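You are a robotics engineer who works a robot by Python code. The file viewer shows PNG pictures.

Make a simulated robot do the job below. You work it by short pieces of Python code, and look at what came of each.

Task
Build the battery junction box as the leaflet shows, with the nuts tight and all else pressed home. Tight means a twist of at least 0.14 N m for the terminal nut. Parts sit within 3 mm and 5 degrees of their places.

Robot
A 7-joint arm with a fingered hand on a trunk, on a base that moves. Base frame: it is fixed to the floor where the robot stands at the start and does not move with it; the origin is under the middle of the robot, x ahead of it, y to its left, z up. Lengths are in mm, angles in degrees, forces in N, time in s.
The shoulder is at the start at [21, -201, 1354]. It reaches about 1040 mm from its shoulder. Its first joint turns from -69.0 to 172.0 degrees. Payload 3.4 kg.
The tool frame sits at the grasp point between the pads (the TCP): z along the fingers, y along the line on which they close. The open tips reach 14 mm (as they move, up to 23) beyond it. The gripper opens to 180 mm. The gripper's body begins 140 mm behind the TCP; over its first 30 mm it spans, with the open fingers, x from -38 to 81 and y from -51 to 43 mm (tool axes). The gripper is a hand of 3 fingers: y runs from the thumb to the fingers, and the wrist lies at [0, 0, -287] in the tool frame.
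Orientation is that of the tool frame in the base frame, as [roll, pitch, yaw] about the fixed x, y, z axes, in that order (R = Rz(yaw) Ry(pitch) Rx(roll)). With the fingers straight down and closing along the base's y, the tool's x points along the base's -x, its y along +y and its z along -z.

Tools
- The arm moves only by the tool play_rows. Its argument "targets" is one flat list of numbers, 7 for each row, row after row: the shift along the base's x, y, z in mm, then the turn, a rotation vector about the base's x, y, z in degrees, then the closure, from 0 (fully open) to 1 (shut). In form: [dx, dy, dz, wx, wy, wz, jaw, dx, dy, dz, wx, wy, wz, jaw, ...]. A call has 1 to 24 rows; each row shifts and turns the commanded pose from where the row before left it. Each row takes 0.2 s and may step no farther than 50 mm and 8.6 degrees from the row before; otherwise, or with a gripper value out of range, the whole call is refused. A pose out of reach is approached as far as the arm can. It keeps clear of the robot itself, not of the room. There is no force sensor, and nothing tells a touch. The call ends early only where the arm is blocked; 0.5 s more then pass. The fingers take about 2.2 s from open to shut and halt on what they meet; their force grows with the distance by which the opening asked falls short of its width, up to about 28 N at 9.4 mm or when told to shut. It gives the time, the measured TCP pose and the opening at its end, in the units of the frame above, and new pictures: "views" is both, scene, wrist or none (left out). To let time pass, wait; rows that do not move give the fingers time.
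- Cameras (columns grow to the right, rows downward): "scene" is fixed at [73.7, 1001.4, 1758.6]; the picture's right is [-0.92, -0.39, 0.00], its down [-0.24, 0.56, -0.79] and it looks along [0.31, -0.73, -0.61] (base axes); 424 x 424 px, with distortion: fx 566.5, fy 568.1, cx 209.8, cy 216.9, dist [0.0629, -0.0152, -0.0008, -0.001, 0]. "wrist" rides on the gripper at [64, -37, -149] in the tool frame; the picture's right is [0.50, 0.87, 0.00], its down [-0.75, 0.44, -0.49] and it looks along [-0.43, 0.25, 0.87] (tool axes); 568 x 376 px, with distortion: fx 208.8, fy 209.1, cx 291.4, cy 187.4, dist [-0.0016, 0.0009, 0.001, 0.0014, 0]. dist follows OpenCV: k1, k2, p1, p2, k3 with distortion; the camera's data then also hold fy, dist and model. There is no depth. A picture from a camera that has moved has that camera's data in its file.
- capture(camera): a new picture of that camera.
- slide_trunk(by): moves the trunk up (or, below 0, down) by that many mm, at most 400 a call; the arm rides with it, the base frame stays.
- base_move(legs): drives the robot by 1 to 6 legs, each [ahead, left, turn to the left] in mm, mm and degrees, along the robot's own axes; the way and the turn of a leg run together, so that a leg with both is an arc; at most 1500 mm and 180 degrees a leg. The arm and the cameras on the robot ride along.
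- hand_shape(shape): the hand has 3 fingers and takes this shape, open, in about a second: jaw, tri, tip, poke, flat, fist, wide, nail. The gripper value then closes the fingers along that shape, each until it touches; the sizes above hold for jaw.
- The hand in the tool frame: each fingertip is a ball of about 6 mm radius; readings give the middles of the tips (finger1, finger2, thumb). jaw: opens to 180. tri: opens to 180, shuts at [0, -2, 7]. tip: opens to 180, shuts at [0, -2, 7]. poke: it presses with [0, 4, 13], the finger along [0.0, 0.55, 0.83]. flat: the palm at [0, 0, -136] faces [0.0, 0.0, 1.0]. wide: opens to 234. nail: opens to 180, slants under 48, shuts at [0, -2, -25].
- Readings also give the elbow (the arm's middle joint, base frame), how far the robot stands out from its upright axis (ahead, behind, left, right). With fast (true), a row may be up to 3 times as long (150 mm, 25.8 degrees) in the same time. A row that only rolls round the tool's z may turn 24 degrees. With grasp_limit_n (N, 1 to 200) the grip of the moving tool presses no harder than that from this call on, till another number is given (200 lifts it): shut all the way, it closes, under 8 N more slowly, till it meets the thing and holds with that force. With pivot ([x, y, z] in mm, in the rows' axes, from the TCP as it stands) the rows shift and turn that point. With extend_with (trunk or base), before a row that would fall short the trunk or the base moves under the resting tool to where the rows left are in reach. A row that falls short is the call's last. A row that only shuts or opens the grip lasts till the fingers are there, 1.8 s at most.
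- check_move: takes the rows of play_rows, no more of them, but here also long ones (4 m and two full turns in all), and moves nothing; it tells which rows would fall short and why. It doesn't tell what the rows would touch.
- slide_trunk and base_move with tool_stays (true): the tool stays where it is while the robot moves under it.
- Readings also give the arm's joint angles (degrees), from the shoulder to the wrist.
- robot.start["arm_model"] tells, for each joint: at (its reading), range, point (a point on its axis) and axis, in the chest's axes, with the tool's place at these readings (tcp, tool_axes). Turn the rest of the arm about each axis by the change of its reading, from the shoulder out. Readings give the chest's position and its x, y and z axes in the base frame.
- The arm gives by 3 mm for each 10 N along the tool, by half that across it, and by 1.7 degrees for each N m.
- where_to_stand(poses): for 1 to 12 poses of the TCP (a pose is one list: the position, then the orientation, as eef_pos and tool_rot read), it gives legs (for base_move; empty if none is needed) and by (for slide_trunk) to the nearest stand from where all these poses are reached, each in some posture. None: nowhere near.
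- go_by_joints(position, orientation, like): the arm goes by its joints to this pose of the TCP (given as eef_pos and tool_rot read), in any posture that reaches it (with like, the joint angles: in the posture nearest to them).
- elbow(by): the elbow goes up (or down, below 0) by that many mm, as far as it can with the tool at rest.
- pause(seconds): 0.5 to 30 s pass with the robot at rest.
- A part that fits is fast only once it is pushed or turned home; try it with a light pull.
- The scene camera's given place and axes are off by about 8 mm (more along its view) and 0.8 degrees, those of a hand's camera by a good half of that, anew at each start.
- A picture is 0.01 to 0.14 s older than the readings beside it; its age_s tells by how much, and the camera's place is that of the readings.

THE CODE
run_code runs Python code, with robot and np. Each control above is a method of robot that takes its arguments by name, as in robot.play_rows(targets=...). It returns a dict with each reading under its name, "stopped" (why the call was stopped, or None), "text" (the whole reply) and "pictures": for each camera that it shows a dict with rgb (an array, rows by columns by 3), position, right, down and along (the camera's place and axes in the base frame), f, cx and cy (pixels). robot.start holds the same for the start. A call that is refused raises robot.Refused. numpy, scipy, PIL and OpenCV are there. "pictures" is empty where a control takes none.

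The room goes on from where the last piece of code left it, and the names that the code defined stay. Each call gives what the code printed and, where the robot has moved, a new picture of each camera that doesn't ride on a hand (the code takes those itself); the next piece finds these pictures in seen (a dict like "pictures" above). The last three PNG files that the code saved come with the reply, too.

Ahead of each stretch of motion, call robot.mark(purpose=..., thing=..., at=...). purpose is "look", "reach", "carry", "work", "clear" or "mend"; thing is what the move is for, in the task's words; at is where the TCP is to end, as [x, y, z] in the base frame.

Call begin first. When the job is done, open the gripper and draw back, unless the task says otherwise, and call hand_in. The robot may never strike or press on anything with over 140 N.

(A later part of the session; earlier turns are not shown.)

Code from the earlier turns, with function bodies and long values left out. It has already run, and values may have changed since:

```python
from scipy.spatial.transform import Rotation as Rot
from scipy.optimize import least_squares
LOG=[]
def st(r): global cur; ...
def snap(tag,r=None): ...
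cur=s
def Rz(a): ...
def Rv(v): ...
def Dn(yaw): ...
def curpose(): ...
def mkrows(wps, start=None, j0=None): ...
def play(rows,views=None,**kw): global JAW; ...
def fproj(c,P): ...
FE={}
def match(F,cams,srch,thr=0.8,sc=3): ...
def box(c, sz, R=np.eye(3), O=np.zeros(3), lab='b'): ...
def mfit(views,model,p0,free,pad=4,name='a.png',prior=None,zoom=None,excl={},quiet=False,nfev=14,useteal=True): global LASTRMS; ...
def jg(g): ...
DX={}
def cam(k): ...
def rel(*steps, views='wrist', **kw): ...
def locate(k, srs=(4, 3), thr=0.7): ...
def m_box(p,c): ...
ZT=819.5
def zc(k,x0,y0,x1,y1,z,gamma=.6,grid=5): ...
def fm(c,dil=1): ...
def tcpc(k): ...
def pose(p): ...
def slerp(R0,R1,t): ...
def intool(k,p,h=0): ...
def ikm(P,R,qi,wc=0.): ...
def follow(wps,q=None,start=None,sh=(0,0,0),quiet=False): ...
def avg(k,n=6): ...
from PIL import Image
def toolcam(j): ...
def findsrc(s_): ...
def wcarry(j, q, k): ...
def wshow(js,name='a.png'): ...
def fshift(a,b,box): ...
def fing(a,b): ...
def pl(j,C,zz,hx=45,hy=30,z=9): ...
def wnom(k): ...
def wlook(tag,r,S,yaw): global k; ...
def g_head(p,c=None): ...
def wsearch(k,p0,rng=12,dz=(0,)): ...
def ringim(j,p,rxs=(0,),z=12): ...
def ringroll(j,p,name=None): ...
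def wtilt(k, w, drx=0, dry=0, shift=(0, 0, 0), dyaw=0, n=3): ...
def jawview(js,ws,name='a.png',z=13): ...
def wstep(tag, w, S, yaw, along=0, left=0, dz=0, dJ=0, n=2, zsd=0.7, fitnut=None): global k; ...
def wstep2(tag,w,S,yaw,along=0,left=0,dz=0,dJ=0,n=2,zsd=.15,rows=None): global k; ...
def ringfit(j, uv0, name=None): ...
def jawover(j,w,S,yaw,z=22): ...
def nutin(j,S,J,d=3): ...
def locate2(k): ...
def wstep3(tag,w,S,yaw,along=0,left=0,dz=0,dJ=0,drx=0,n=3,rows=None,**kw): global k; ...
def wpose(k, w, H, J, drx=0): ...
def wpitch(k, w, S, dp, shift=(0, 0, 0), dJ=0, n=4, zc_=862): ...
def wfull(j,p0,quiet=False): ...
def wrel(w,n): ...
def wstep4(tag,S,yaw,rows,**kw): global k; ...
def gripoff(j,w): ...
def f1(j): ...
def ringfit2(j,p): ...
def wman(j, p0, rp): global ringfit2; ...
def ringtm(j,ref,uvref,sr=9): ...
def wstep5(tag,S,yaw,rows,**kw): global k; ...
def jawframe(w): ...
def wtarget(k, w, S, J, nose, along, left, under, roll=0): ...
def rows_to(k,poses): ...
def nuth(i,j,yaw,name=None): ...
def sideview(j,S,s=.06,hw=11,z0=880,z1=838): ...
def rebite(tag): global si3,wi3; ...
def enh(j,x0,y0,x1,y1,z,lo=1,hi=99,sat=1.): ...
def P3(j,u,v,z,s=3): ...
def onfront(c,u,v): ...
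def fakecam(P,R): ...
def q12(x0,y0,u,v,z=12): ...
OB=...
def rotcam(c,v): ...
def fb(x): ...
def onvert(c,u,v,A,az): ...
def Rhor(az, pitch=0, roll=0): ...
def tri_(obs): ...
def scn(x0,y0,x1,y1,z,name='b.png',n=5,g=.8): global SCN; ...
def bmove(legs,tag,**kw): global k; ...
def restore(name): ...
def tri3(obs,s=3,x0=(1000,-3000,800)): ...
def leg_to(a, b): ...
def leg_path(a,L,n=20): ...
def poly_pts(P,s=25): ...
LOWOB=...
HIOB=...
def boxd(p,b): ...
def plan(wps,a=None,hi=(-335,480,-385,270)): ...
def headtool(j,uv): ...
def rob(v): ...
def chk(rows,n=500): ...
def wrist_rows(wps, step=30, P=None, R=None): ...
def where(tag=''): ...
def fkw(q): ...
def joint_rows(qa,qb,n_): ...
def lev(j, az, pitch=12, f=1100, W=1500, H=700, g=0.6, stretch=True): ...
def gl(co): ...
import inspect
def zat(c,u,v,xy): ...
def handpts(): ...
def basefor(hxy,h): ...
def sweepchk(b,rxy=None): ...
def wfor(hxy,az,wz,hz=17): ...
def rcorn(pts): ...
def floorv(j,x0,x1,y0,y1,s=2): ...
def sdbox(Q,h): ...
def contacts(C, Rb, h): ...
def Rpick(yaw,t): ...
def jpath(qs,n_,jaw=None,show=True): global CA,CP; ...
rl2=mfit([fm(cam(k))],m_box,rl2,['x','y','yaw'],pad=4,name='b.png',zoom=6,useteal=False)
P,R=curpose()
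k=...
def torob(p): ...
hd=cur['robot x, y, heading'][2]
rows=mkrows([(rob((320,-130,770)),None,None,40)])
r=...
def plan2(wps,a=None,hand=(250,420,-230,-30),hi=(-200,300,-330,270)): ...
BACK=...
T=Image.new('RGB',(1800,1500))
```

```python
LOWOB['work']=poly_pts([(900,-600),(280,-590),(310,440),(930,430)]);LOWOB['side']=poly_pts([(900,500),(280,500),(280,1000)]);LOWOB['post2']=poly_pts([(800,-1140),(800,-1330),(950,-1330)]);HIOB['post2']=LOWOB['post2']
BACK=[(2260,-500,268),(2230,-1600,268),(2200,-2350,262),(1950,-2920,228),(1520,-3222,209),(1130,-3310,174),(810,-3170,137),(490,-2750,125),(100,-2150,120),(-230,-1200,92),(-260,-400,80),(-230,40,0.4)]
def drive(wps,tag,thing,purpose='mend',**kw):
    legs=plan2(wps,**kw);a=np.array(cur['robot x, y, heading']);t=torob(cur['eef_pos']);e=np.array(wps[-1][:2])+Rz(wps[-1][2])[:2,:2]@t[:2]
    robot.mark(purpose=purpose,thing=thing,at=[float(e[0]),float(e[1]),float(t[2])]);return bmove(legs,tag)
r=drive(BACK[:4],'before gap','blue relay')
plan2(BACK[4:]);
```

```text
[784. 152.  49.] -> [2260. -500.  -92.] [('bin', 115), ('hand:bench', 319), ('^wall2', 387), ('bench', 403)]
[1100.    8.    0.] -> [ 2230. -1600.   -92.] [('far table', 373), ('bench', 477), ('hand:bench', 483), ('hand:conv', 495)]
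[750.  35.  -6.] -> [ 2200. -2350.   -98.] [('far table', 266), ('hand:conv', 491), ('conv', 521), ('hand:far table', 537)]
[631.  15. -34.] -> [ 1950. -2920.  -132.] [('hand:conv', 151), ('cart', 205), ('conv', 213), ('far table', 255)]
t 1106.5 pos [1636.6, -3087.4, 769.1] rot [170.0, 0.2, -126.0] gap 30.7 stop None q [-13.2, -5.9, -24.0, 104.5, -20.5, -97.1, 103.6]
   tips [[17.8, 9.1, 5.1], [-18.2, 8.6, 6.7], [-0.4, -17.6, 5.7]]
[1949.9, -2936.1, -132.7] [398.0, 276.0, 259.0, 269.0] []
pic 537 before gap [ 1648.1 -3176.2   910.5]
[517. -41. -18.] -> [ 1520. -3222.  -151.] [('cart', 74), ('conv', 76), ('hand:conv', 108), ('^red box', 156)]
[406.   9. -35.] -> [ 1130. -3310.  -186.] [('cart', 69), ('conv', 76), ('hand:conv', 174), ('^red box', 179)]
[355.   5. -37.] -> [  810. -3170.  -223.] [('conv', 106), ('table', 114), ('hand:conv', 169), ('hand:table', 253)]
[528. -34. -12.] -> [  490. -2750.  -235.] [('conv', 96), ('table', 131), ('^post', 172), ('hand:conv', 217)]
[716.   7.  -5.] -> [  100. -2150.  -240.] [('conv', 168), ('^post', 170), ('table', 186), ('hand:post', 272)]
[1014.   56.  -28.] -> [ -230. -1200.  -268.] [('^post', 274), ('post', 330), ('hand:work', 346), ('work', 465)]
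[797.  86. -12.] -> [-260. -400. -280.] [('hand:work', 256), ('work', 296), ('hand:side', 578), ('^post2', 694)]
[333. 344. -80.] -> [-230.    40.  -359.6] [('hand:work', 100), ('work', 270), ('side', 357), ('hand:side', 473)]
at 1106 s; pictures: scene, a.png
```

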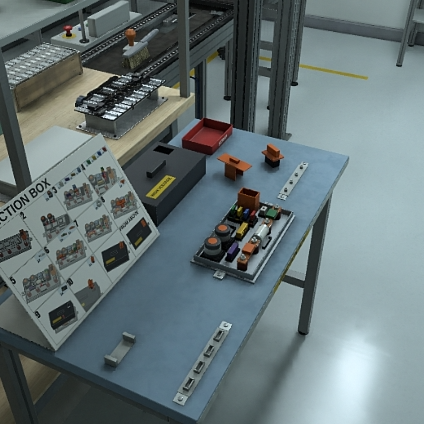

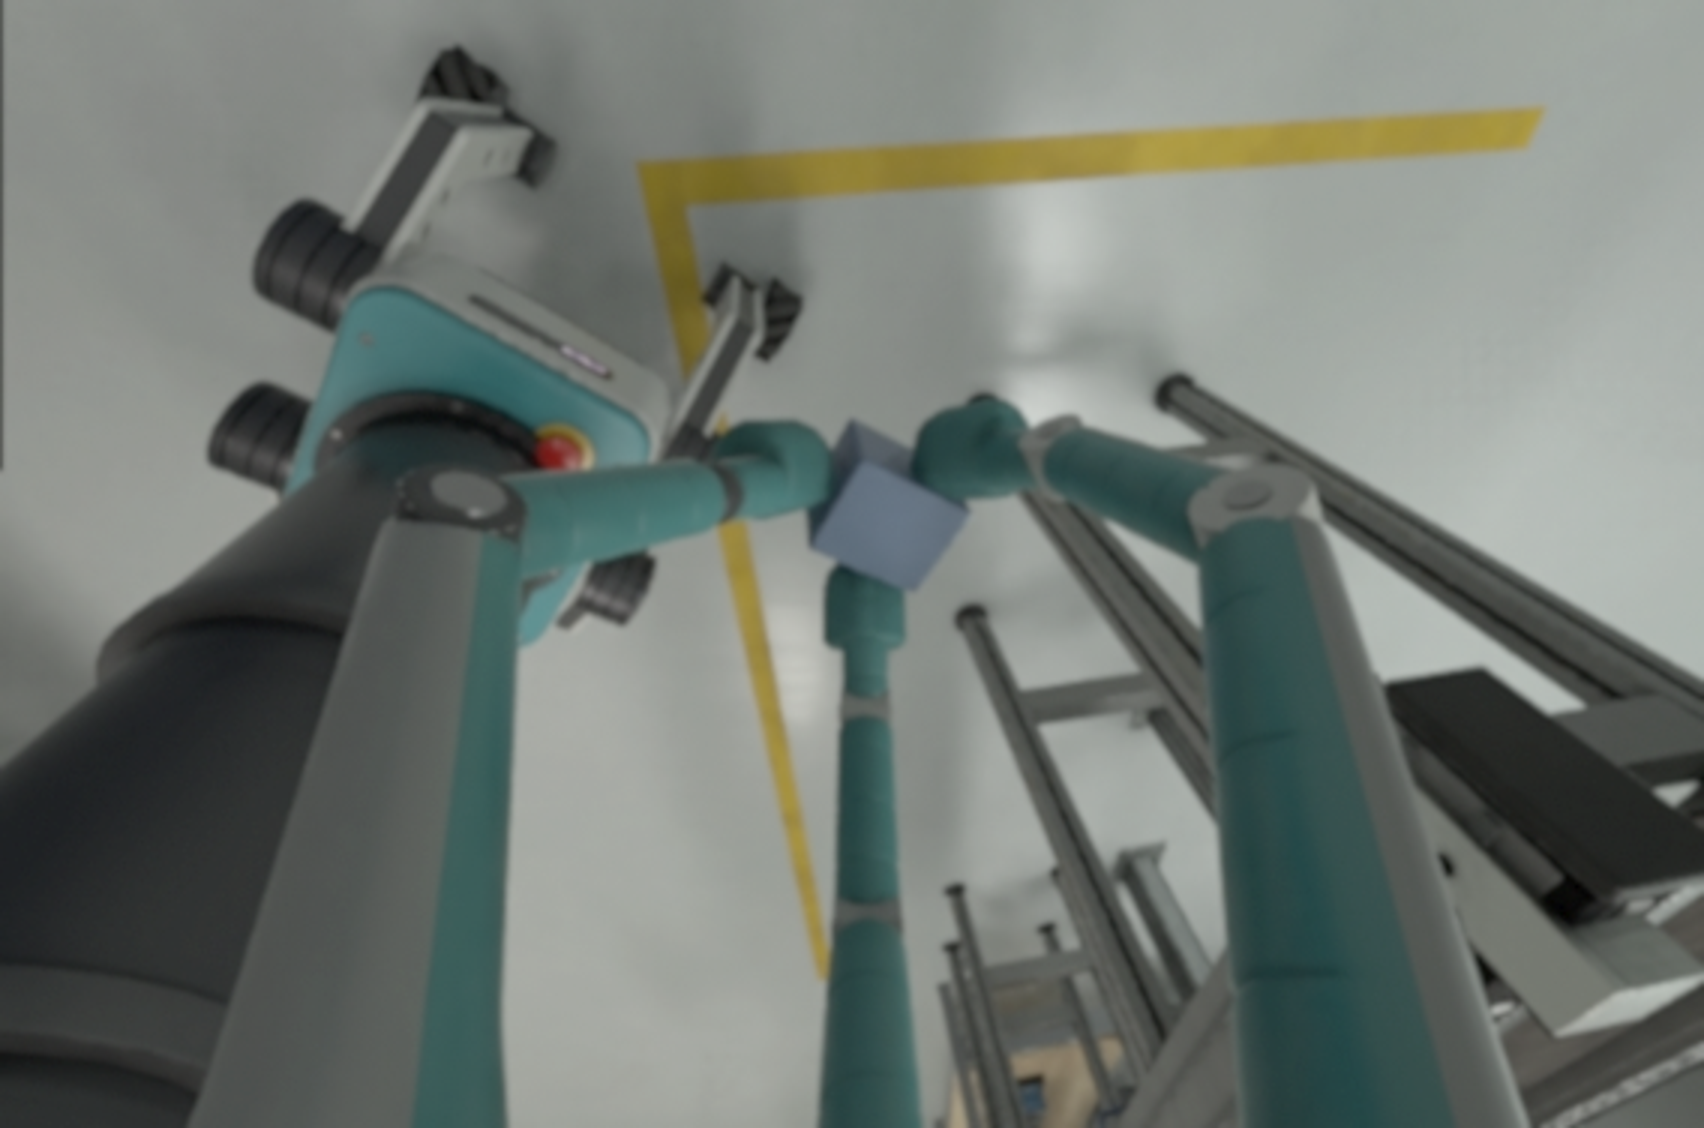

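```python
for p in ((1480,668),(1385,688),(1560,1035),(1703,990),(1620,895),(1703,870)):
    print(p,[P3(k,*p,z).tolist() for z in (650,700,750,800)])
print('feet',P3(k,1175,392,0),P3(k,970,615,0),P3(k,985,405,0))
print('front wheels',torob(P3(k,425,85,30)),torob(P3(k,800,300,30)),'side wheels',torob(P3(k,255,265,60)),torob(P3(k,655,570,60)))
```

```text
(1480, 668) [[1194.0, -2802.0, 650.0], [1283.0, -2874.0, 700.0], [1372.0, -2946.0, 750.0], [1460.0, -3018.0, 800.0]]
(1385, 688) [[1268.0, -2800.0, 650.0], [1342.0, -2873.0, 700.0], [1417.0, -2945.0, 750.0], [1491.0, -3017.0, 800.0]]
(1560, 1035) [[409.0, -1604.0, 650.0], [651.0, -1910.0, 700.0], [892.0, -2215.0, 750.0], [1134.0, -2521.0, 800.0]]
(1703, 990) [[166.0, -1691.0, 650.0], [455.0, -1980.0, 700.0], [744.0, -2268.0, 750.0], [1033.0, -2557.0, 800.0]]
(1620, 895) [[733.0, -2281.0, 650.0], [911.0, -2454.0, 700.0], [1090.0, -2628.0, 750.0], [1268.0, -2802.0, 800.0]]
(1703, 870) [[632.0, -2303.0, 650.0], [830.0, -2473.0, 700.0], [1029.0, -2642.0, 750.0], [1227.0, -2811.0, 800.0]]
feet [ 1045. -2752.     0.] [ 1390. -2351.     0.] [ 1364. -2780.     0.]
front wheels [202. 222.  30.] [ 250. -210.   30.] side wheels [-59. 302.  60.] [-214. -241.   60.]
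at 1106 s; pictures: none, as the robot has not moved
```

```python
BACK[4]=(1508,-3200,209);BACK[5]=(1130,-3295,176);BACK[6]=(815,-3160,137)
r=drive(BACK[4:6],'through gap','blue relay')
if not r['stopped']: r=drive(BACK[6:9],'past table','blue relay')
if not r['stopped']: r=drive(BACK[9:],'home','blue relay')
```

```text
[513. -66. -18.] -> [ 1508. -3200.  -151.] [('conv', 51), ('cart', 84), ('hand:conv', 98), ('^red box', 167)]
[395.  11. -33.] -> [ 1130. -3295.  -184.] [('conv', 51), ('cart', 94), ('hand:conv', 172), ('^red box', 203)]
t 1111.4 pos [806.4, -3155.1, 769.1] rot [170.1, 0.3, -176.7] gap 31.2 stop None q [-13.3, -5.8, -23.9, 104.6, -20.4, -97.1, 103.5]
   tips [[17.8, 9.1, 5.1], [-18.2, 8.6, 6.7], [-0.4, -17.6, 5.7]]
[1114.2, -3300.0, 176.2] [399.0, 276.0, 270.0, 269.0] []
pic 538 through gap [  745.8 -3219.5   910.8]
[337. -10. -39.] -> [  815. -3160.   137.] [('conv', 95), ('table', 120), ('hand:conv', 183), ('hand:table', 240)]
[524. -24. -12.] -> [  490. -2750.   125.] [('conv', 90), ('table', 142), ('^post', 172), ('hand:conv', 213)]
[716.   7.  -5.] -> [  100. -2150.   120.] [('conv', 168), ('^post', 170), ('table', 186), ('hand:post', 272)]
t 1119.8 pos [47.9, -1829.4, 771.1] rot [170.0, 0.2, 127.1] gap 30.7 stop None q [-13.3, -5.9, -24.0, 104.5, -20.5, -97.1, 103.6]
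   tips [[17.0, 8.8, 6.2], [-18.2, 8.6, 6.7], [0.0, -16.5, 4.7]]
[97.6, -2171.4, 120.1] [397.0, 284.0, 265.0, 269.0] []
pic 539 past table [  -42.2 -1815.2   910.7]
[1034.   47.  -28.] -> [ -230. -1200.    92.] [('^post', 276), ('post', 335), ('hand:work', 346), ('work', 465)]
[797.  86. -12.] -> [-260. -400.   80.] [('hand:work', 256), ('work', 296), ('hand:side', 578), ('^post2', 694)]
[333. 344. -80.] -> [-230.    40.     0.4] [('hand:work', 100), ('work', 270), ('side', 357), ('hand:side', 473)]
t 1132.8 pos [115.5, -70.1, 770.1] rot [170.0, 0.2, 6.5] gap 29.9 stop None q [-13.3, -5.8, -23.9, 104.6, -20.4, -97.1, 103.5]
   tips [[18.3, 9.2, 6.4], [-18.2, 8.6, 6.7], [-0.2, -17.0, 5.4]]
[-201.7, 57.6, -0.6] [398.0, 273.0, 264.0, 268.0] []
pic 540 home [173.8  -1.8 910.6]
at 1133 s; pictures: scene, a.png
```

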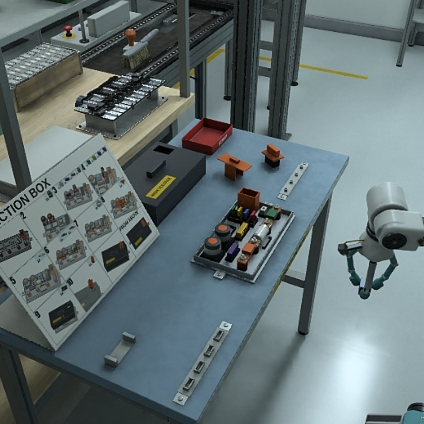

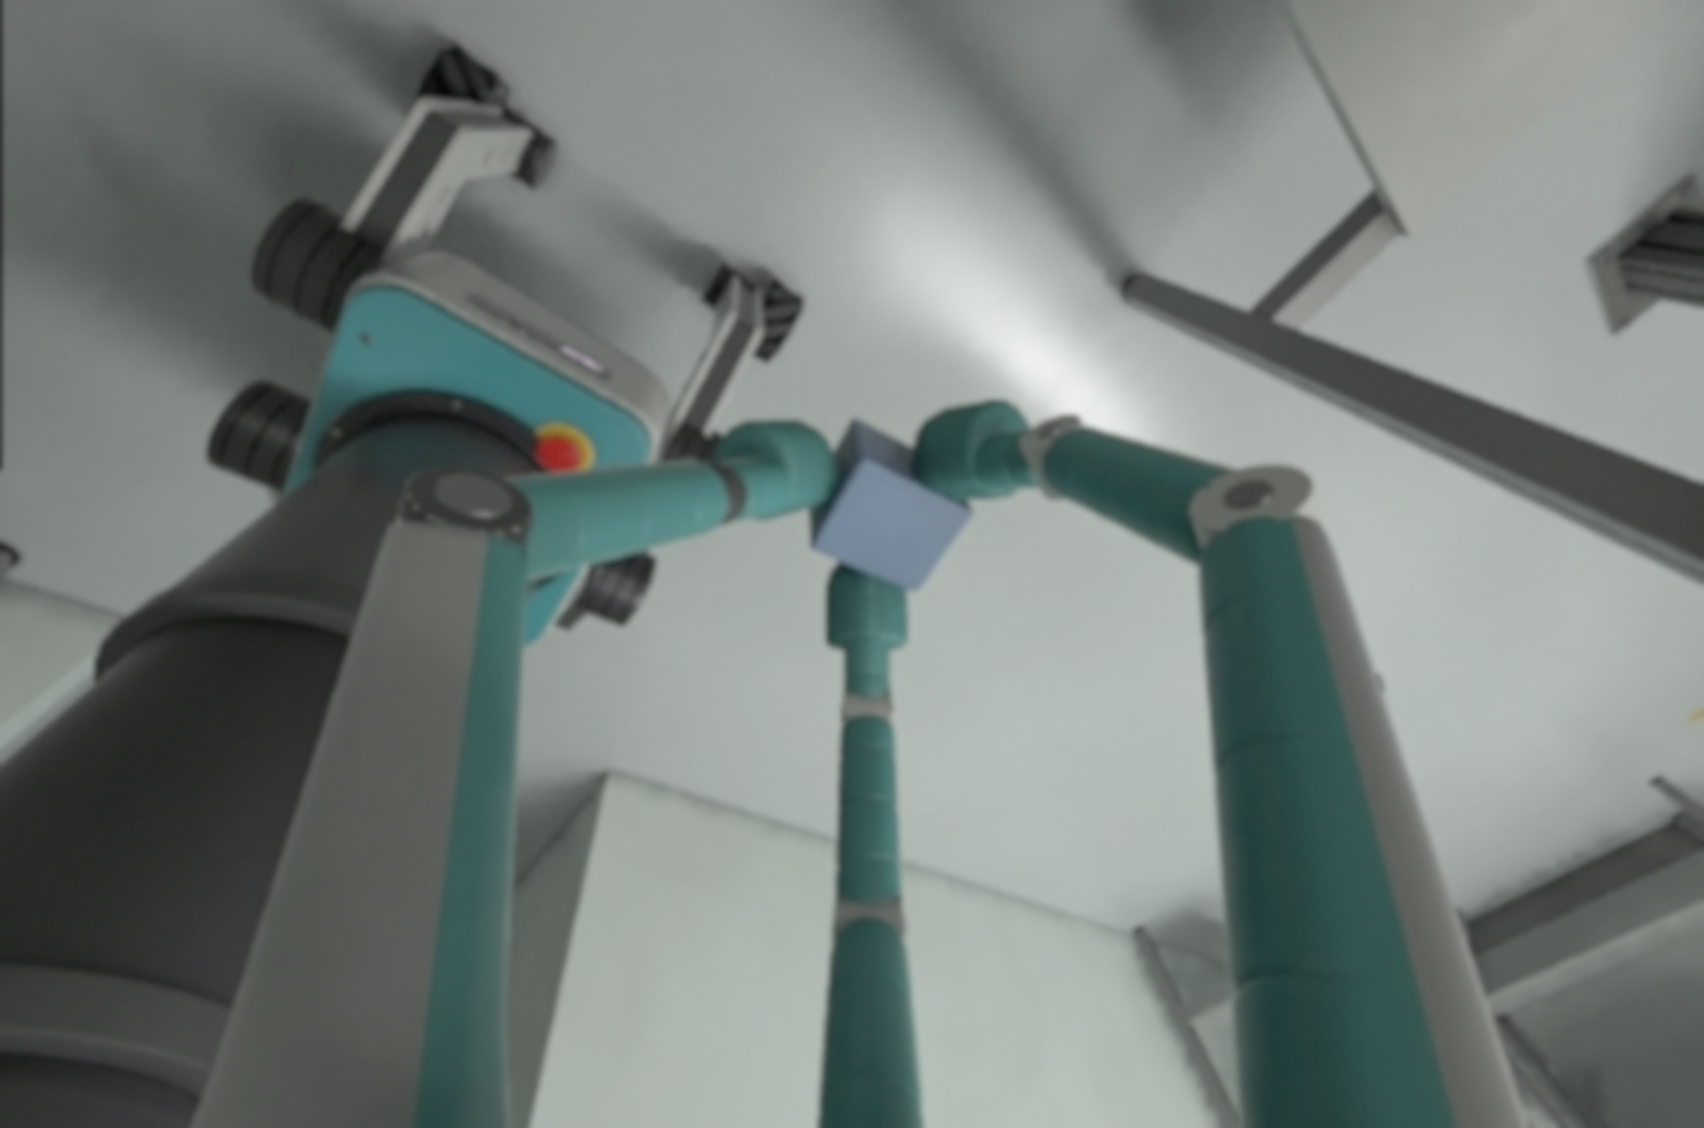

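```python
def m_ctr(p,c):
    # box about its centre, in whatever frame the camera is given
    R=Rv([p['rx'],p['ry'],0])@Rz(p['yaw']);return [box((0,0,-p['h']/2),(p['a'],p['b'],p['h']),R,np.array([p['x'],p['y'],p['z']]))]
tcv=fm(dict(toolcam(k),rgb=cam(k)['rgb']))
ih=dict(x=-1,y=3.5,z=11.3,rx=-10,ry=0,yaw=0,a=28,b=32,h=28)
Rp_=Rpick(225.4,10);print(Rot.from_matrix(Rp_.T@Rz(45)@np.diag([-1,1,-1.])).as_rotvec(degrees=True))
ih['rx']=float(Rot.from_matrix(Rp_.T@Rz(45)@np.diag([-1,1,-1.])).as_rotvec(degrees=True)[0])
ih=mfit([tcv],m_ctr,ih,['x','y','z','rx','ry','yaw'],pad=3,name='a.png',zoom=6,useteal=False,prior={'z':(11.3,1.5)})
A_=55;Rset=Rhor(A_,25,-60);Rb_=Rset@Rv([ih['rx'],ih['ry'],0])@Rz(ih['yaw']);print('thumb dir',(-Rset[:,1]).round(2),'long axis',Rb_[:,1].round(2))
Cset=np.array([405,190,ZT+np.abs(Rb_[2])@[14,16,14]+1]);Pset=Cset-Rset@[ih['x'],ih['y'],ih['z']];print(Pset,Pset-287*Rset[:,2])
sh=np.array([132,10,0.])
follow([('raise',np.array([200,20,930.]),Rhor(45,45,-40)),('base',np.array([200,20,930.])+sh,Rhor(45,45,-40),sh),('over',Pset+[0,0,45],Rset),('set',Pset,Rset),('back',Pset+[-15,-22,60],Rhor(A_,50,-30)),('regrasp',np.array([400,185,880.]),Dn(55)),('mid',np.array([440,60,930.]),Dn(130)),('pocket',np.array([485,-62,860.]),Dn(177))]);
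```

```text
[10.  -0.   0.4]
x=-0.06(0.22) y=4.44(0.12) z=10.75(0.60) rx=6.17(0.29) ry=-0.48(0.35) yaw=-0.89(0.32) rms 7.84
thumb dir [0.2 0.3 0.9] long axis [-0.2 -0.3 -0.9]
[400.5 183.5 848.9] [251.3 -29.6 970.2]
  raise        [-21. -20.  -3. 133.  16. -84. 107.] err 0.0
  base         [-21. -20.  -3. 133.  16. -84. 107.] err 0.0
  over         [-14. -23.  -3. 109.  37. -66. 108.] err 0.0
  set          [-13. -21.  -1. 102.  41. -61. 103.] err 0.0
  back         [ -9. -18. -19. 115.   7. -82. 107.] err 0.0
  regrasp      [  22.  -13.  -44.   83.    7. -107.   81.] err 0.0
  mid          [  33.   10.  -50.   98.   33. -111.   15.] err 0.0
  pocket       [ 38.  25. -56.  89.  44. -93. -39.] err 0.0
at 1133 s; pictures: a.png
```

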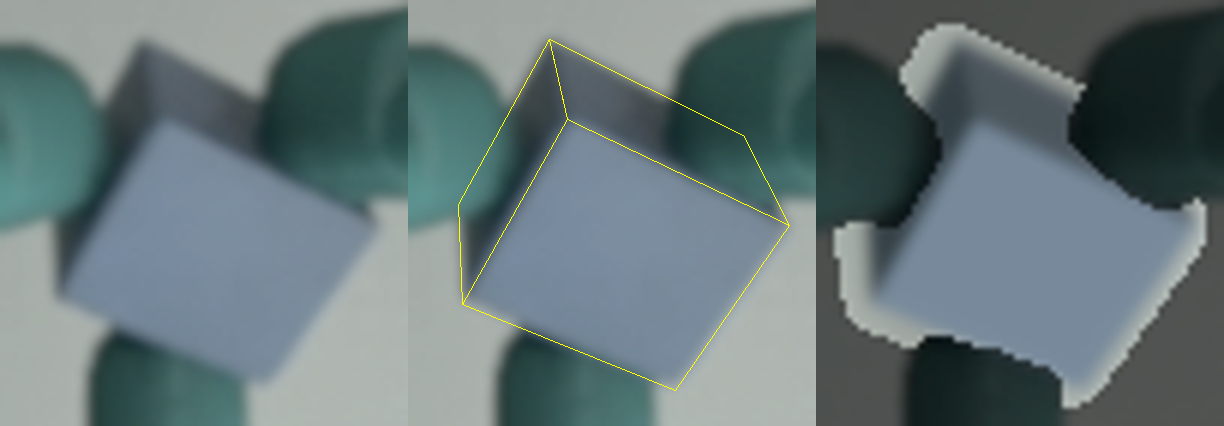

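```python
print(np.degrees(np.arccos(abs(Rb_[2,1]))))
Cset[:2]=[410,198];Pset=Cset-Rset@[ih['x'],ih['y'],ih['z']]
robot.mark(purpose='mend',thing='blue relay',at=list(Pset))
rows=mkrows([((170,-10,860),Rhor(70,70,-40),None,40),((240,120,915),Rhor(55,32,-56),None,40)])
print(np.round([Rot.from_matrix(Rhor(70,70,-40)@curpose()[1].T).magnitude()*57.3]))
if chk(rows,300):
    r=play(rows)
    L=leg_to(np.array(cur['robot x, y, heading']),np.array([-69,68,0.4]));print(L)
    r=bmove([L],'over patch');print(cur['elbow'])
```

```text
18.83676063976773
[30.]
10 every row is in reach
fingertips at the last pose, as now bent (base frame): [[256.0, 111.0, 905.0], [226.0, 131.0, 903.0], [248.0, 133.0, 926.0]]
t 1135.9 pos [239.7, 120.6, 915.2] rot [-122.2, -3.1, -32.9] gap 30.8 stop None q [-17.1, -9.5, -12.4, 120.2, 31.6, -66.9, 122.9]
   tips [[17.4, 9.1, 5.5], [-18.2, 8.6, 6.7], [0.3, -16.1, 5.5]]
[132.7835061858754, 10.531897593667326, 1.0]
t 1137.5 pos [372.0, 140.1, 913.9] rot [-122.2, -3.2, -31.9] gap 30.1 stop None q [-17.1, -9.5, -12.5, 120.1, 31.6, -66.8, 122.9]
   tips [[17.4, 9.1, 5.5], [-18.2, 8.6, 6.7], [0.3, -17.0, 5.3]]
[-65.9, 68.9, 0.7] [473.0, 285.0, 260.0, 272.0] []
pic 541 over patch [ 365.8   18.9 1028.8]
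[-131.3, -62.9, 1053.3]
at 1138 s; pictures: scene, a.png
```

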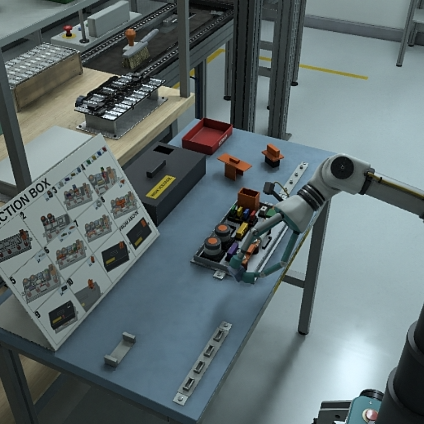

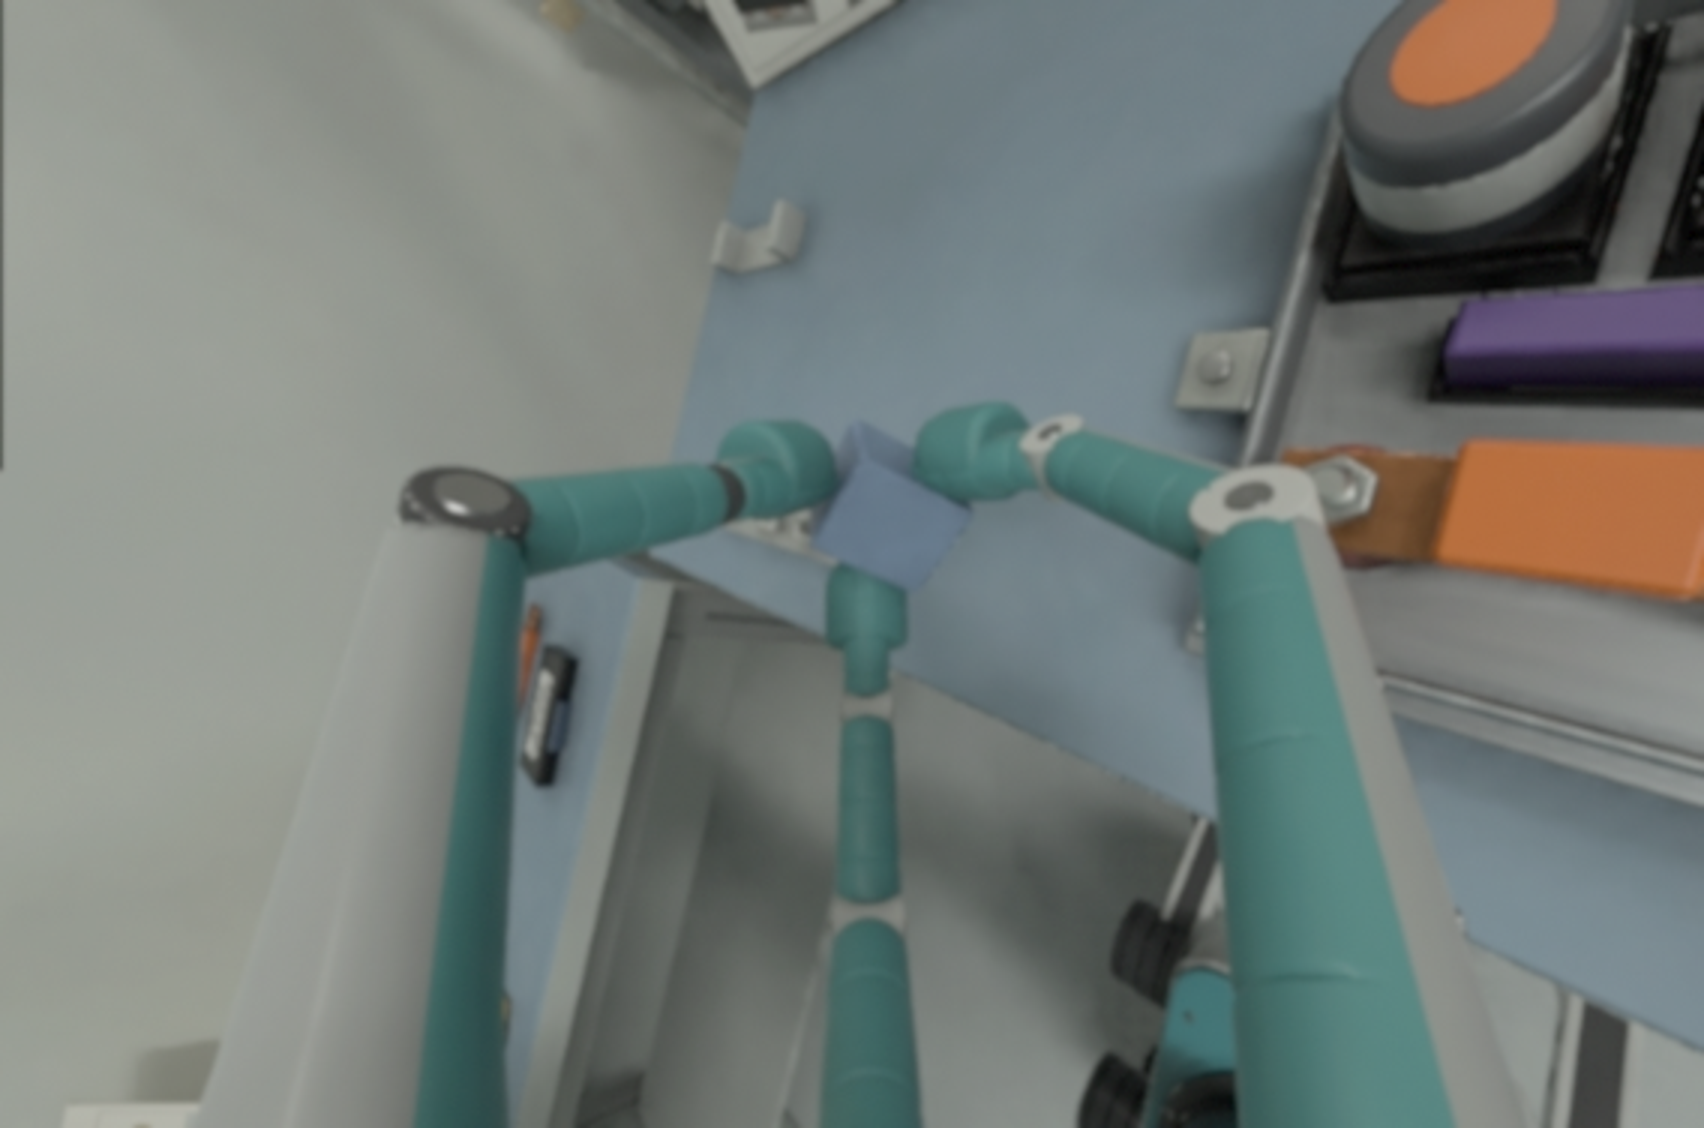

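```python
print('stud',P3(k,1335,487,869.5),'tab corners',P3(k,1177,405,823),P3(k,1190,335,823),'strip',P3(k,830,562,822),P3(k,800,520,822),'cradle',P3(k,790,262,820),'contactor',P3(k,1475,45,878))
print(FE.keys());print(type(OB),list(OB)[:3]);
for kk,t in findsrc('OB={n:match(F,{k:c'): print(kk,t[:2500])
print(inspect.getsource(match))
for kk,t in findsrc('OB[')[-6:]: print(kk,[l[:200] for l in t.split('\n') if 'OB[' in l])
```

```text
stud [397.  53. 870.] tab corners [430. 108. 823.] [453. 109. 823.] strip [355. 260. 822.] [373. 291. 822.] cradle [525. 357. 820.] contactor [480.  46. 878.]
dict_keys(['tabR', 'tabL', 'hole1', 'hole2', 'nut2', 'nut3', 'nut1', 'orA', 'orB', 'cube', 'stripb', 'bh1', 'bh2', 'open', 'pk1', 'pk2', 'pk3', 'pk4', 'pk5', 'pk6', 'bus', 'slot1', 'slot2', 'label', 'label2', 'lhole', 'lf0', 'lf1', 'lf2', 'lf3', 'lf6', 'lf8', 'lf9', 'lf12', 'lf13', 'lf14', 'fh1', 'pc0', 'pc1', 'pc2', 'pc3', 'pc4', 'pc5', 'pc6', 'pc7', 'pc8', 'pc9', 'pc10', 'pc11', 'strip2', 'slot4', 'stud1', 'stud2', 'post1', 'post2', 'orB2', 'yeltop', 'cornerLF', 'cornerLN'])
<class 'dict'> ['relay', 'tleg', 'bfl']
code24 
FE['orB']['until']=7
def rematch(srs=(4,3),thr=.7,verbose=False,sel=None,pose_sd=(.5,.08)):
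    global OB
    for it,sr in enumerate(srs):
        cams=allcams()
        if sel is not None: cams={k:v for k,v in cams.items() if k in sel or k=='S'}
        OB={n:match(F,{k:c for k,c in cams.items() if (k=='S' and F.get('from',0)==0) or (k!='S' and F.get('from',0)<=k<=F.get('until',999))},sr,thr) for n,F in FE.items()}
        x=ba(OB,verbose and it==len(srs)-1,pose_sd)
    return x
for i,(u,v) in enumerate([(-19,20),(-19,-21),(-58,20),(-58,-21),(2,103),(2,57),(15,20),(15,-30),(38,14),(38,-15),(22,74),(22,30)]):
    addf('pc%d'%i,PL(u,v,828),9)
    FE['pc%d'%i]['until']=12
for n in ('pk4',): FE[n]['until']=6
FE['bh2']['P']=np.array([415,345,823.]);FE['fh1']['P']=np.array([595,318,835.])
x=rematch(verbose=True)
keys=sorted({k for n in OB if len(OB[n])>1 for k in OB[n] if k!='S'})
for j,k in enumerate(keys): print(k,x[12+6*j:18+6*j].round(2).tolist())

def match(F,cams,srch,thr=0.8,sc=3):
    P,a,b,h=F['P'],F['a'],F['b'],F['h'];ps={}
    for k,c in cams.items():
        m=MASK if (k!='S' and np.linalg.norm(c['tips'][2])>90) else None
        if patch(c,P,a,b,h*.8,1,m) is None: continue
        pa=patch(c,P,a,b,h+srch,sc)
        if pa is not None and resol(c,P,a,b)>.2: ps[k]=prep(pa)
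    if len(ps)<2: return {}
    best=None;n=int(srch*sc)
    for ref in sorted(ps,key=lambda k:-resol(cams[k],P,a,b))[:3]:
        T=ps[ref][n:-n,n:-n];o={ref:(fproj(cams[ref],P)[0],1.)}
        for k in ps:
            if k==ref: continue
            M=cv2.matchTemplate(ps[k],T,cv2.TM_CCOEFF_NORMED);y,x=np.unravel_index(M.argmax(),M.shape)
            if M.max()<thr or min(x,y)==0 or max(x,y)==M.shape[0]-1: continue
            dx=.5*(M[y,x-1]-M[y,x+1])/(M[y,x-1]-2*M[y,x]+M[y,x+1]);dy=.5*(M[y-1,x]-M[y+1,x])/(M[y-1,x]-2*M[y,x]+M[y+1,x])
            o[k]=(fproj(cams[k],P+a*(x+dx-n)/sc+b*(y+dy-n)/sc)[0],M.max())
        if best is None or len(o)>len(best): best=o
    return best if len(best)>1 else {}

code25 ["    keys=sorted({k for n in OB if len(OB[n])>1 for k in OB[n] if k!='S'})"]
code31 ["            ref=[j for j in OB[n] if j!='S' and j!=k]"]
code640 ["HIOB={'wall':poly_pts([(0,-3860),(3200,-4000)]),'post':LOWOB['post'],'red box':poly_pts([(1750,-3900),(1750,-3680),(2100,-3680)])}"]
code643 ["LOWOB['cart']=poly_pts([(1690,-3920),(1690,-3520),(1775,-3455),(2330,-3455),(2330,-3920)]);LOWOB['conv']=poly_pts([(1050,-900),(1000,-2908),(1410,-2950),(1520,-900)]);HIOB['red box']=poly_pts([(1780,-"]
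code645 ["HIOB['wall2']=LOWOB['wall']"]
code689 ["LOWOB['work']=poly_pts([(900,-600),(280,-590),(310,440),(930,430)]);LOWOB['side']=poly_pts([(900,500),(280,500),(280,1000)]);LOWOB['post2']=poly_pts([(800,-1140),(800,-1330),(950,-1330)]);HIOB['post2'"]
at 1138 s; pictures: none, as the robot has not moved
```

```python
cams_={j:cam(j) for j in range(1,31)}
OB={n:match(F,{j:c for j,c in cams_.items() if F.get('from',0)<=j<=F.get('until',999)},3,.7) for n,F in FE.items()}
print({n:len(v) for n,v in OB.items() if len(v) and FE[n].get('until',999)>600})
locate(k)
Cset[:2]=[420,205];Pset=Cset-Rset@[ih['x'],ih['y'],ih['z']];print(Pset)
robot.mark(purpose='mend',thing='blue relay',at=list(Pset))
rows=mkrows([(Pset+[-4,-6,28],Rset,None,30),(Pset+[0,0,5],None,None,12)])
if chk(rows,100):
    r=play(rows,'wrist');snap('relay low',r);k=len(LOG)-1;avg(k,3);locate2(k);print(tcpc(k)[0],DX.get(k));zc(k,0,0,568,376,3,.7,0).save('a.png')
```

```text
{'tabR': 4, 'tabL': 3, 'hole1': 16, 'hole2': 21, 'nut2': 9, 'nut3': 5, 'nut1': 2, 'cube': 2, 'stripb': 2, 'bh1': 12, 'bh2': 3, 'open': 2, 'pk1': 21, 'pk3': 16, 'pk6': 6, 'bus': 3, 'slot1': 3, 'slot2': 4, 'label2': 3, 'lhole': 3, 'lf0': 11, 'lf1': 14, 'lf2': 5, 'lf3': 4, 'lf6': 4, 'lf8': 9, 'lf12': 4, 'lf13': 5, 'fh1': 6, 'pc0': 9, 'pc1': 6, 'pc2': 12, 'pc3': 9, 'pc4': 21, 'pc5': 21, 'pc8': 12, 'pc9': 21, 'strip2': 8, 'slot4': 11, 'stud1': 20, 'stud2': 16, 'post1': 5, 'post2': 9, 'orB2': 15, 'cornerLF': 4, 'cornerLN': 6}
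locate 541 [0.63, 0.46, -0.14, -0.02, 0.04, 0.03] tabL:0.1
[415.5 198.5 848.9]
6 every row is in reach
fingertips at the last pose, as now bent (base frame): [[430.0, 190.0, 843.0],
t 1139.2 pos [416.1, 198.0, 854.3] rot [-115.0, 0.3, -34.9] gap 30.1 stop None q [-11.1, -9.9, -14.0, 100.9, 42.0, -49.8, 117.0]
   tips [[17.4, 9.4, 5.5], [-18.2, 8.6, 6.7], [0.8, -15.7, 5.5]]
pic 542 relay low [400.5  62.9 949.6]
[415.9 198.6 853.8] [-0.4  0.6  0.1  0.1 -0.1  0.1]
at 1139 s; pictures: scene, a.png
```

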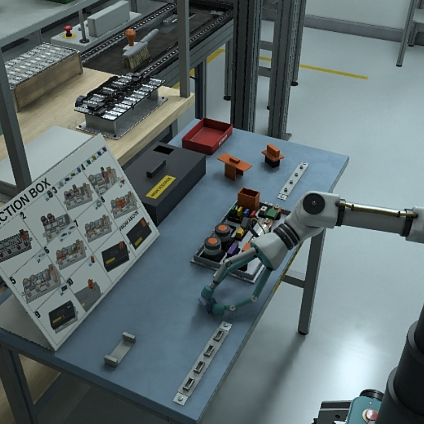

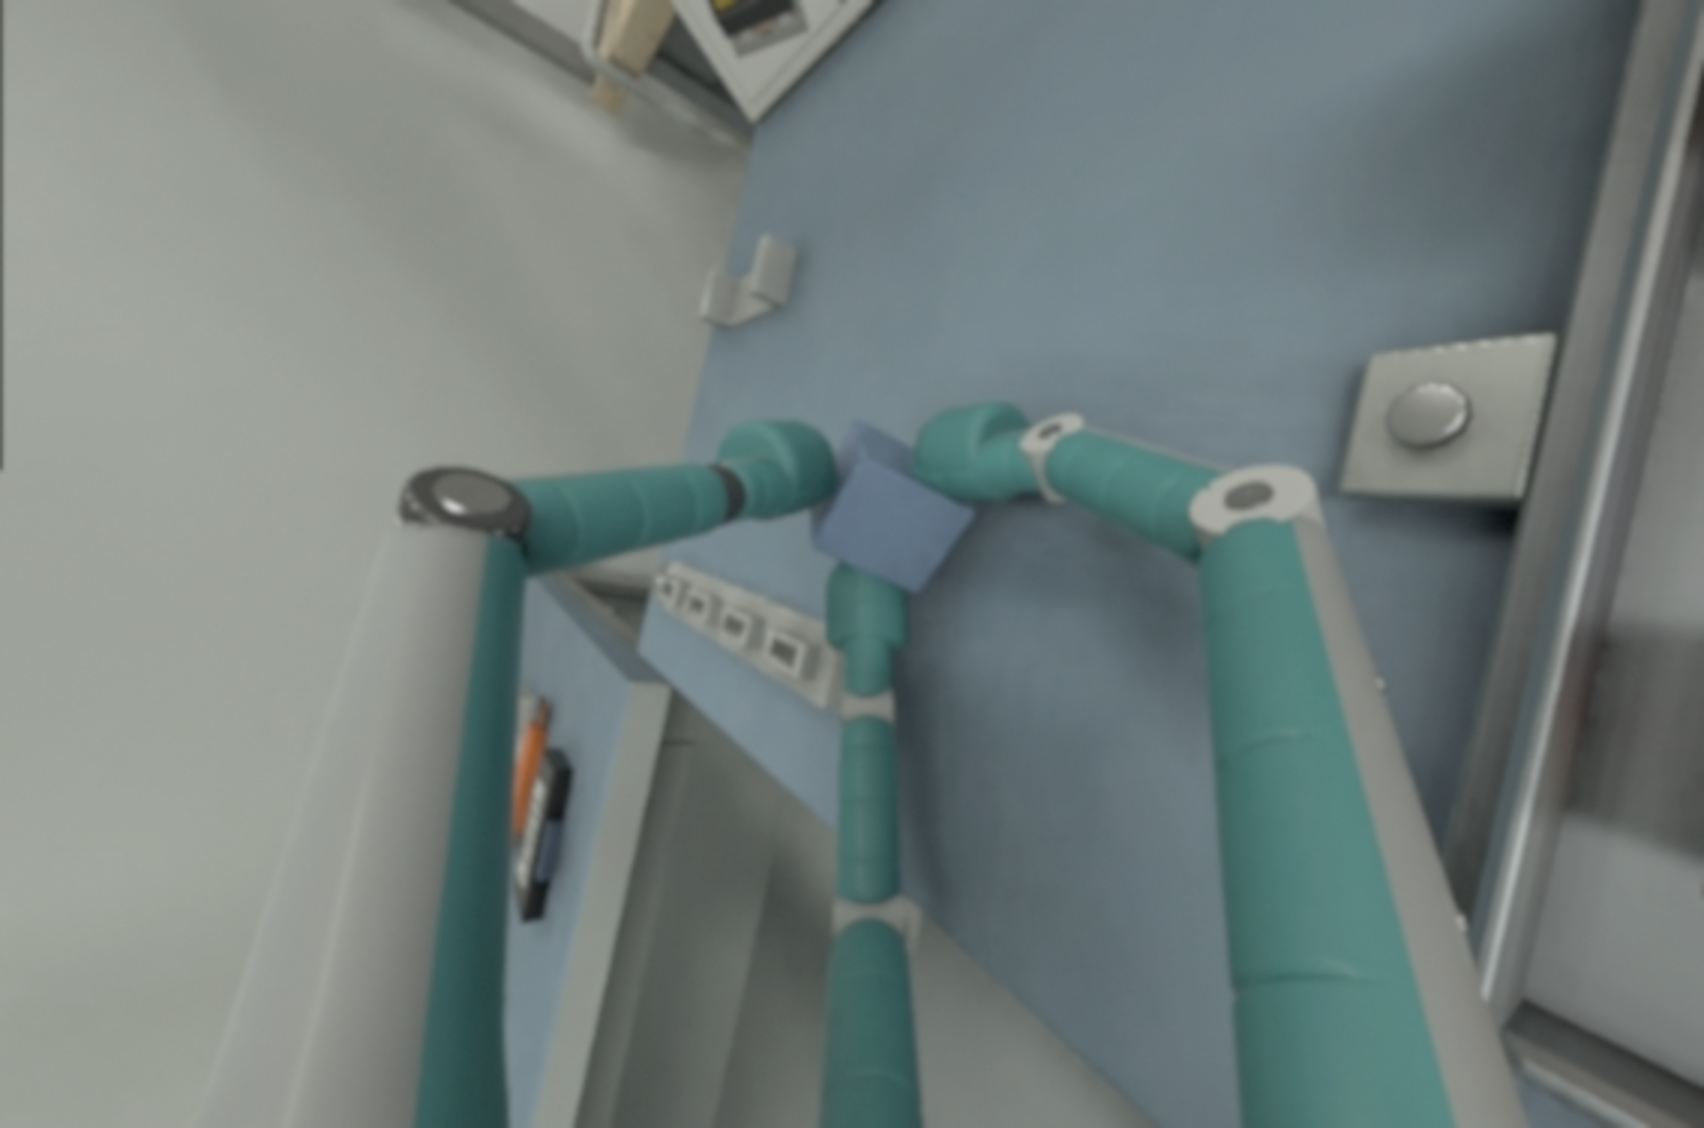

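```python
r=rel((0,0,-5.8,0,None,1),(0,0,0,0,None,1),(0,0,0,0,jg(46),1),(0,0,0,0,None,1),views='wrist');snap('relay stood',r);k=len(LOG)-1;avg(k,3);locate2(k);zc(k,180,90,400,260,6,.7,0).save('a.png')
up=dict(x=417,y=201,z=ZT,yaw=55,rx=0,ry=0,a=28,b=28,h=32)
up=mfit([fm(cam(k))],m_box,up,['x','y','yaw'],pad=3,name='b.png',zoom=6,useteal=False)
```

```text
t 1140.9 pos [413.1, 197.9, 847.8] rot [-115.0, 0.3, -34.9] gap 45.6 stop None q [-11.1, -9.7, -13.9, 100.2, 42.5, -49.3, 116.4]
   tips [[25.7, 14.2, 6.9], [-26.5, 15.4, 7.7], [0.6, -29.3, 6.8]]
pic 543 relay stood [399.1  62.7 945.4]
x=419.32(0.20) y=202.29(0.24) yaw=64.89(1.08) rms 7.30
at 1141 s; pictures: scene, a.png, b.png
```

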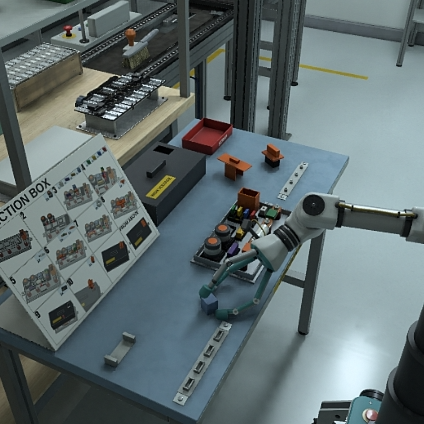

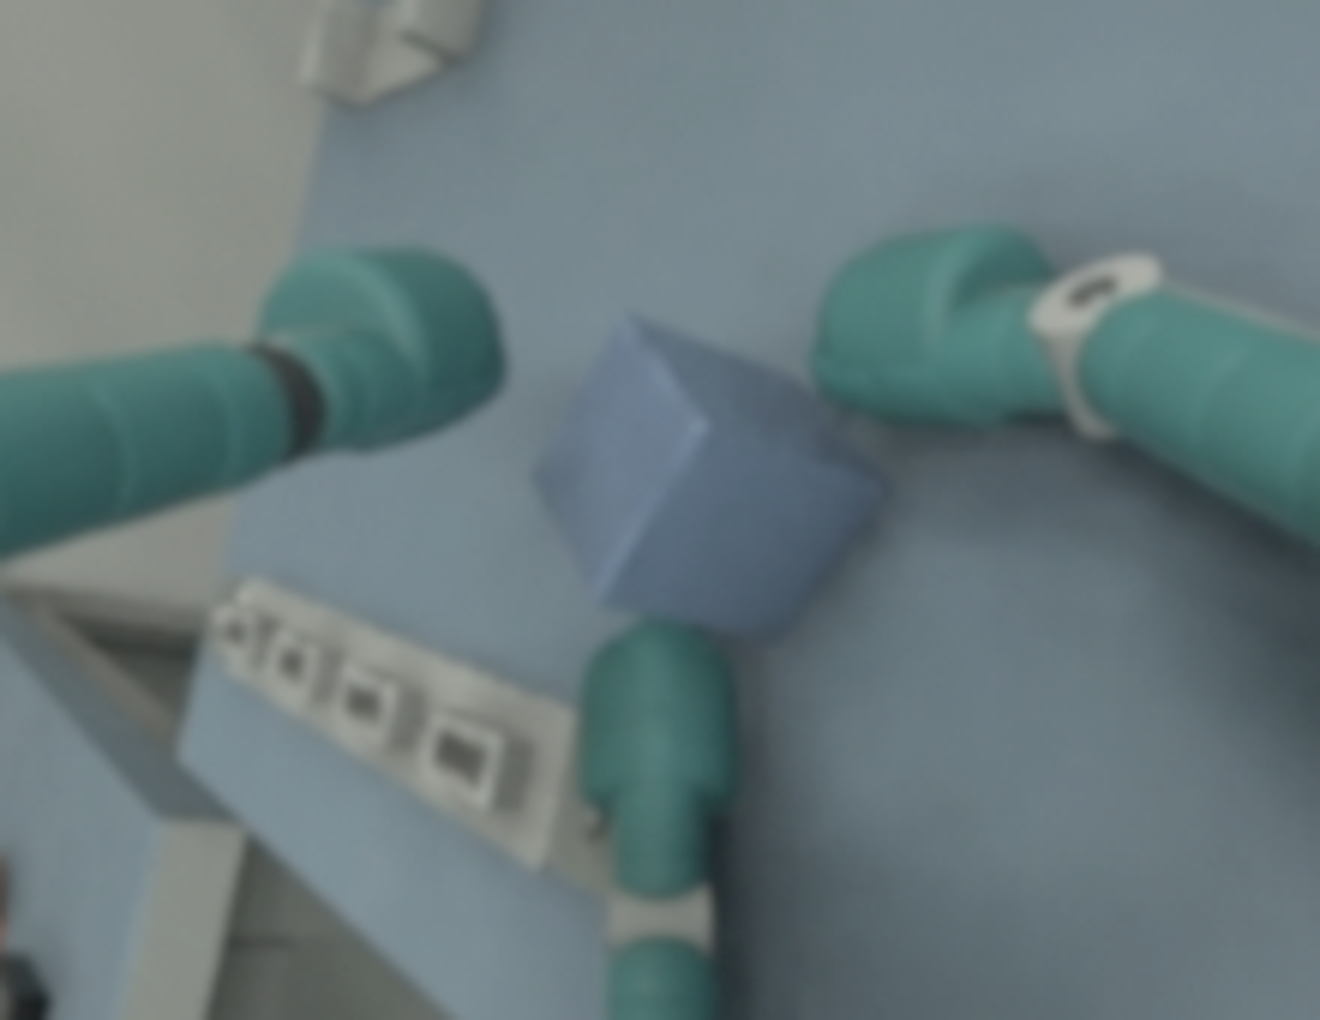

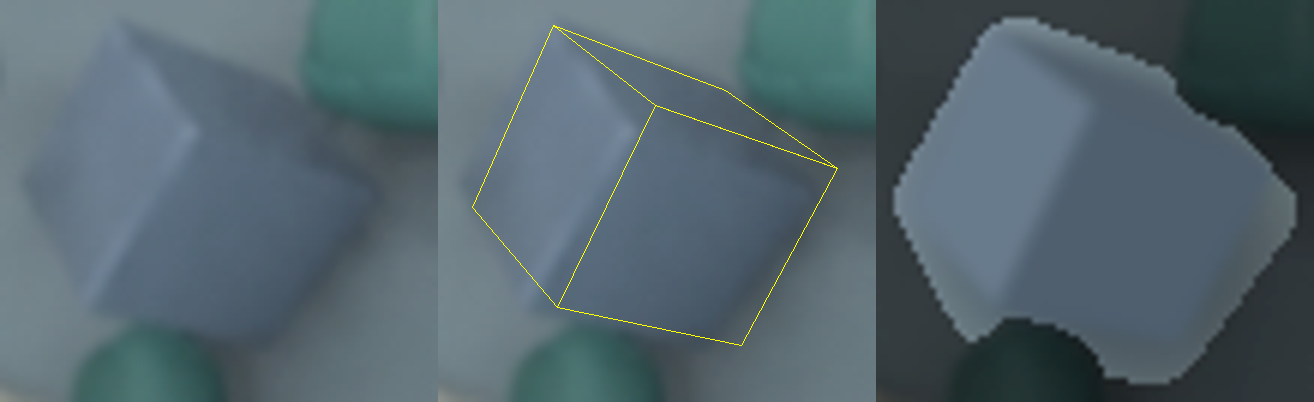

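```python
def cornfit(obs,p,free,quiet=False):
    # obs: (camera, (sx,sy,sz), (u,v)); sx, sy = +-1, sz = 0 or 1
    def f(x):
        q={**p,**dict(zip(free,x))};R,O=pose(q);return np.concatenate([fproj(c,(O+R@[s[0]*q['a']/2,s[1]*q['b']/2,s[2]*q['h']])[None])[0]-uv for c,s,uv in obs])
    r_=least_squares(f,[p[n] for n in free]);q={**p,**dict(zip(free,[float(v) for v in r_.x]))}
    if not quiet: print({n:round(q[n],2) for n in free},'res',np.abs(r_.fun).max().round(2))
    return q
def zpx(x0,y0,z): return lambda u,v:np.array([x0+u/z-.5,y0+v/z-.5])
Z=zpx(180,90,6);c_=cam(k)
obs=[(c_,s,Z(*p)) for s,p in (((-1,-1,1),(703,425)),((-1,1,1),(600,603)),((1,1,1),(531,472)),((1,-1,1),(630,313)),((-1,-1,0),(887,487)),((-1,1,0),(775,642)))]
up=cornfit(obs,dict(up,yaw=55),['x','y','yaw','a','b','h']);up=cornfit(obs,dict(up,a=28,b=28,h=32),['x','y','yaw'])
P,R=curpose();Rg=Dn(up['yaw']);Gp=np.array([up['x'],up['y'],851.5])-Rg@[0,3.5,0]
robot.mark(purpose='reach',thing='blue relay',at=list(Gp))
rows=mkrows([(P-R[:,2]*22+[0,0,8],None,jg(52),25),(Gp+[-18,-25,42],slerp(R,Rg,.4),None,30),(Gp+[0,0,40],Rg,jg(50),30)])
if chk(rows,300):
    r=play(rows,'wrist',grasp_limit_n=15);snap('over upright relay',r);k=len(LOG)-1;avg(k,3);locate2(k);zc(k,180,90,400,260,6,.7,0).save('a.png');enh(k,250,110,330,190,12,sat=2).save('b.png')
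```

```text
{'x': 419.58, 'y': 206.54, 'yaw': 54.09, 'a': 28.26, 'b': 28.16, 'h': 31.73} res 0.77
{'x': 419.52, 'y': 206.22, 'yaw': 54.02} res 0.71
16 every row is in reach
fingertips at the last pose, as now bent (base frame): [[445.0, 221.0, 885.0], [416.0, 179.0, 885.0], [395.0, 226.0, 885.0]]
t 1144.7 pos [418.9, 210.6, 892.7] rot [-180.0, 0.0, 54.0] gap 50.8 stop None q [34.1, -6.2, -57.8, 81.9, 26.0, -104.5, 97.6]
   tips [[27.3, 16.5, 7.0], [-26.9, 15.1, 7.5], [0.8, -32.3, 6.9]]
pic 544 over upright relay [ 425.7  282.6 1042.3]
at 1145 s; pictures: scene, a.png, b.png
```

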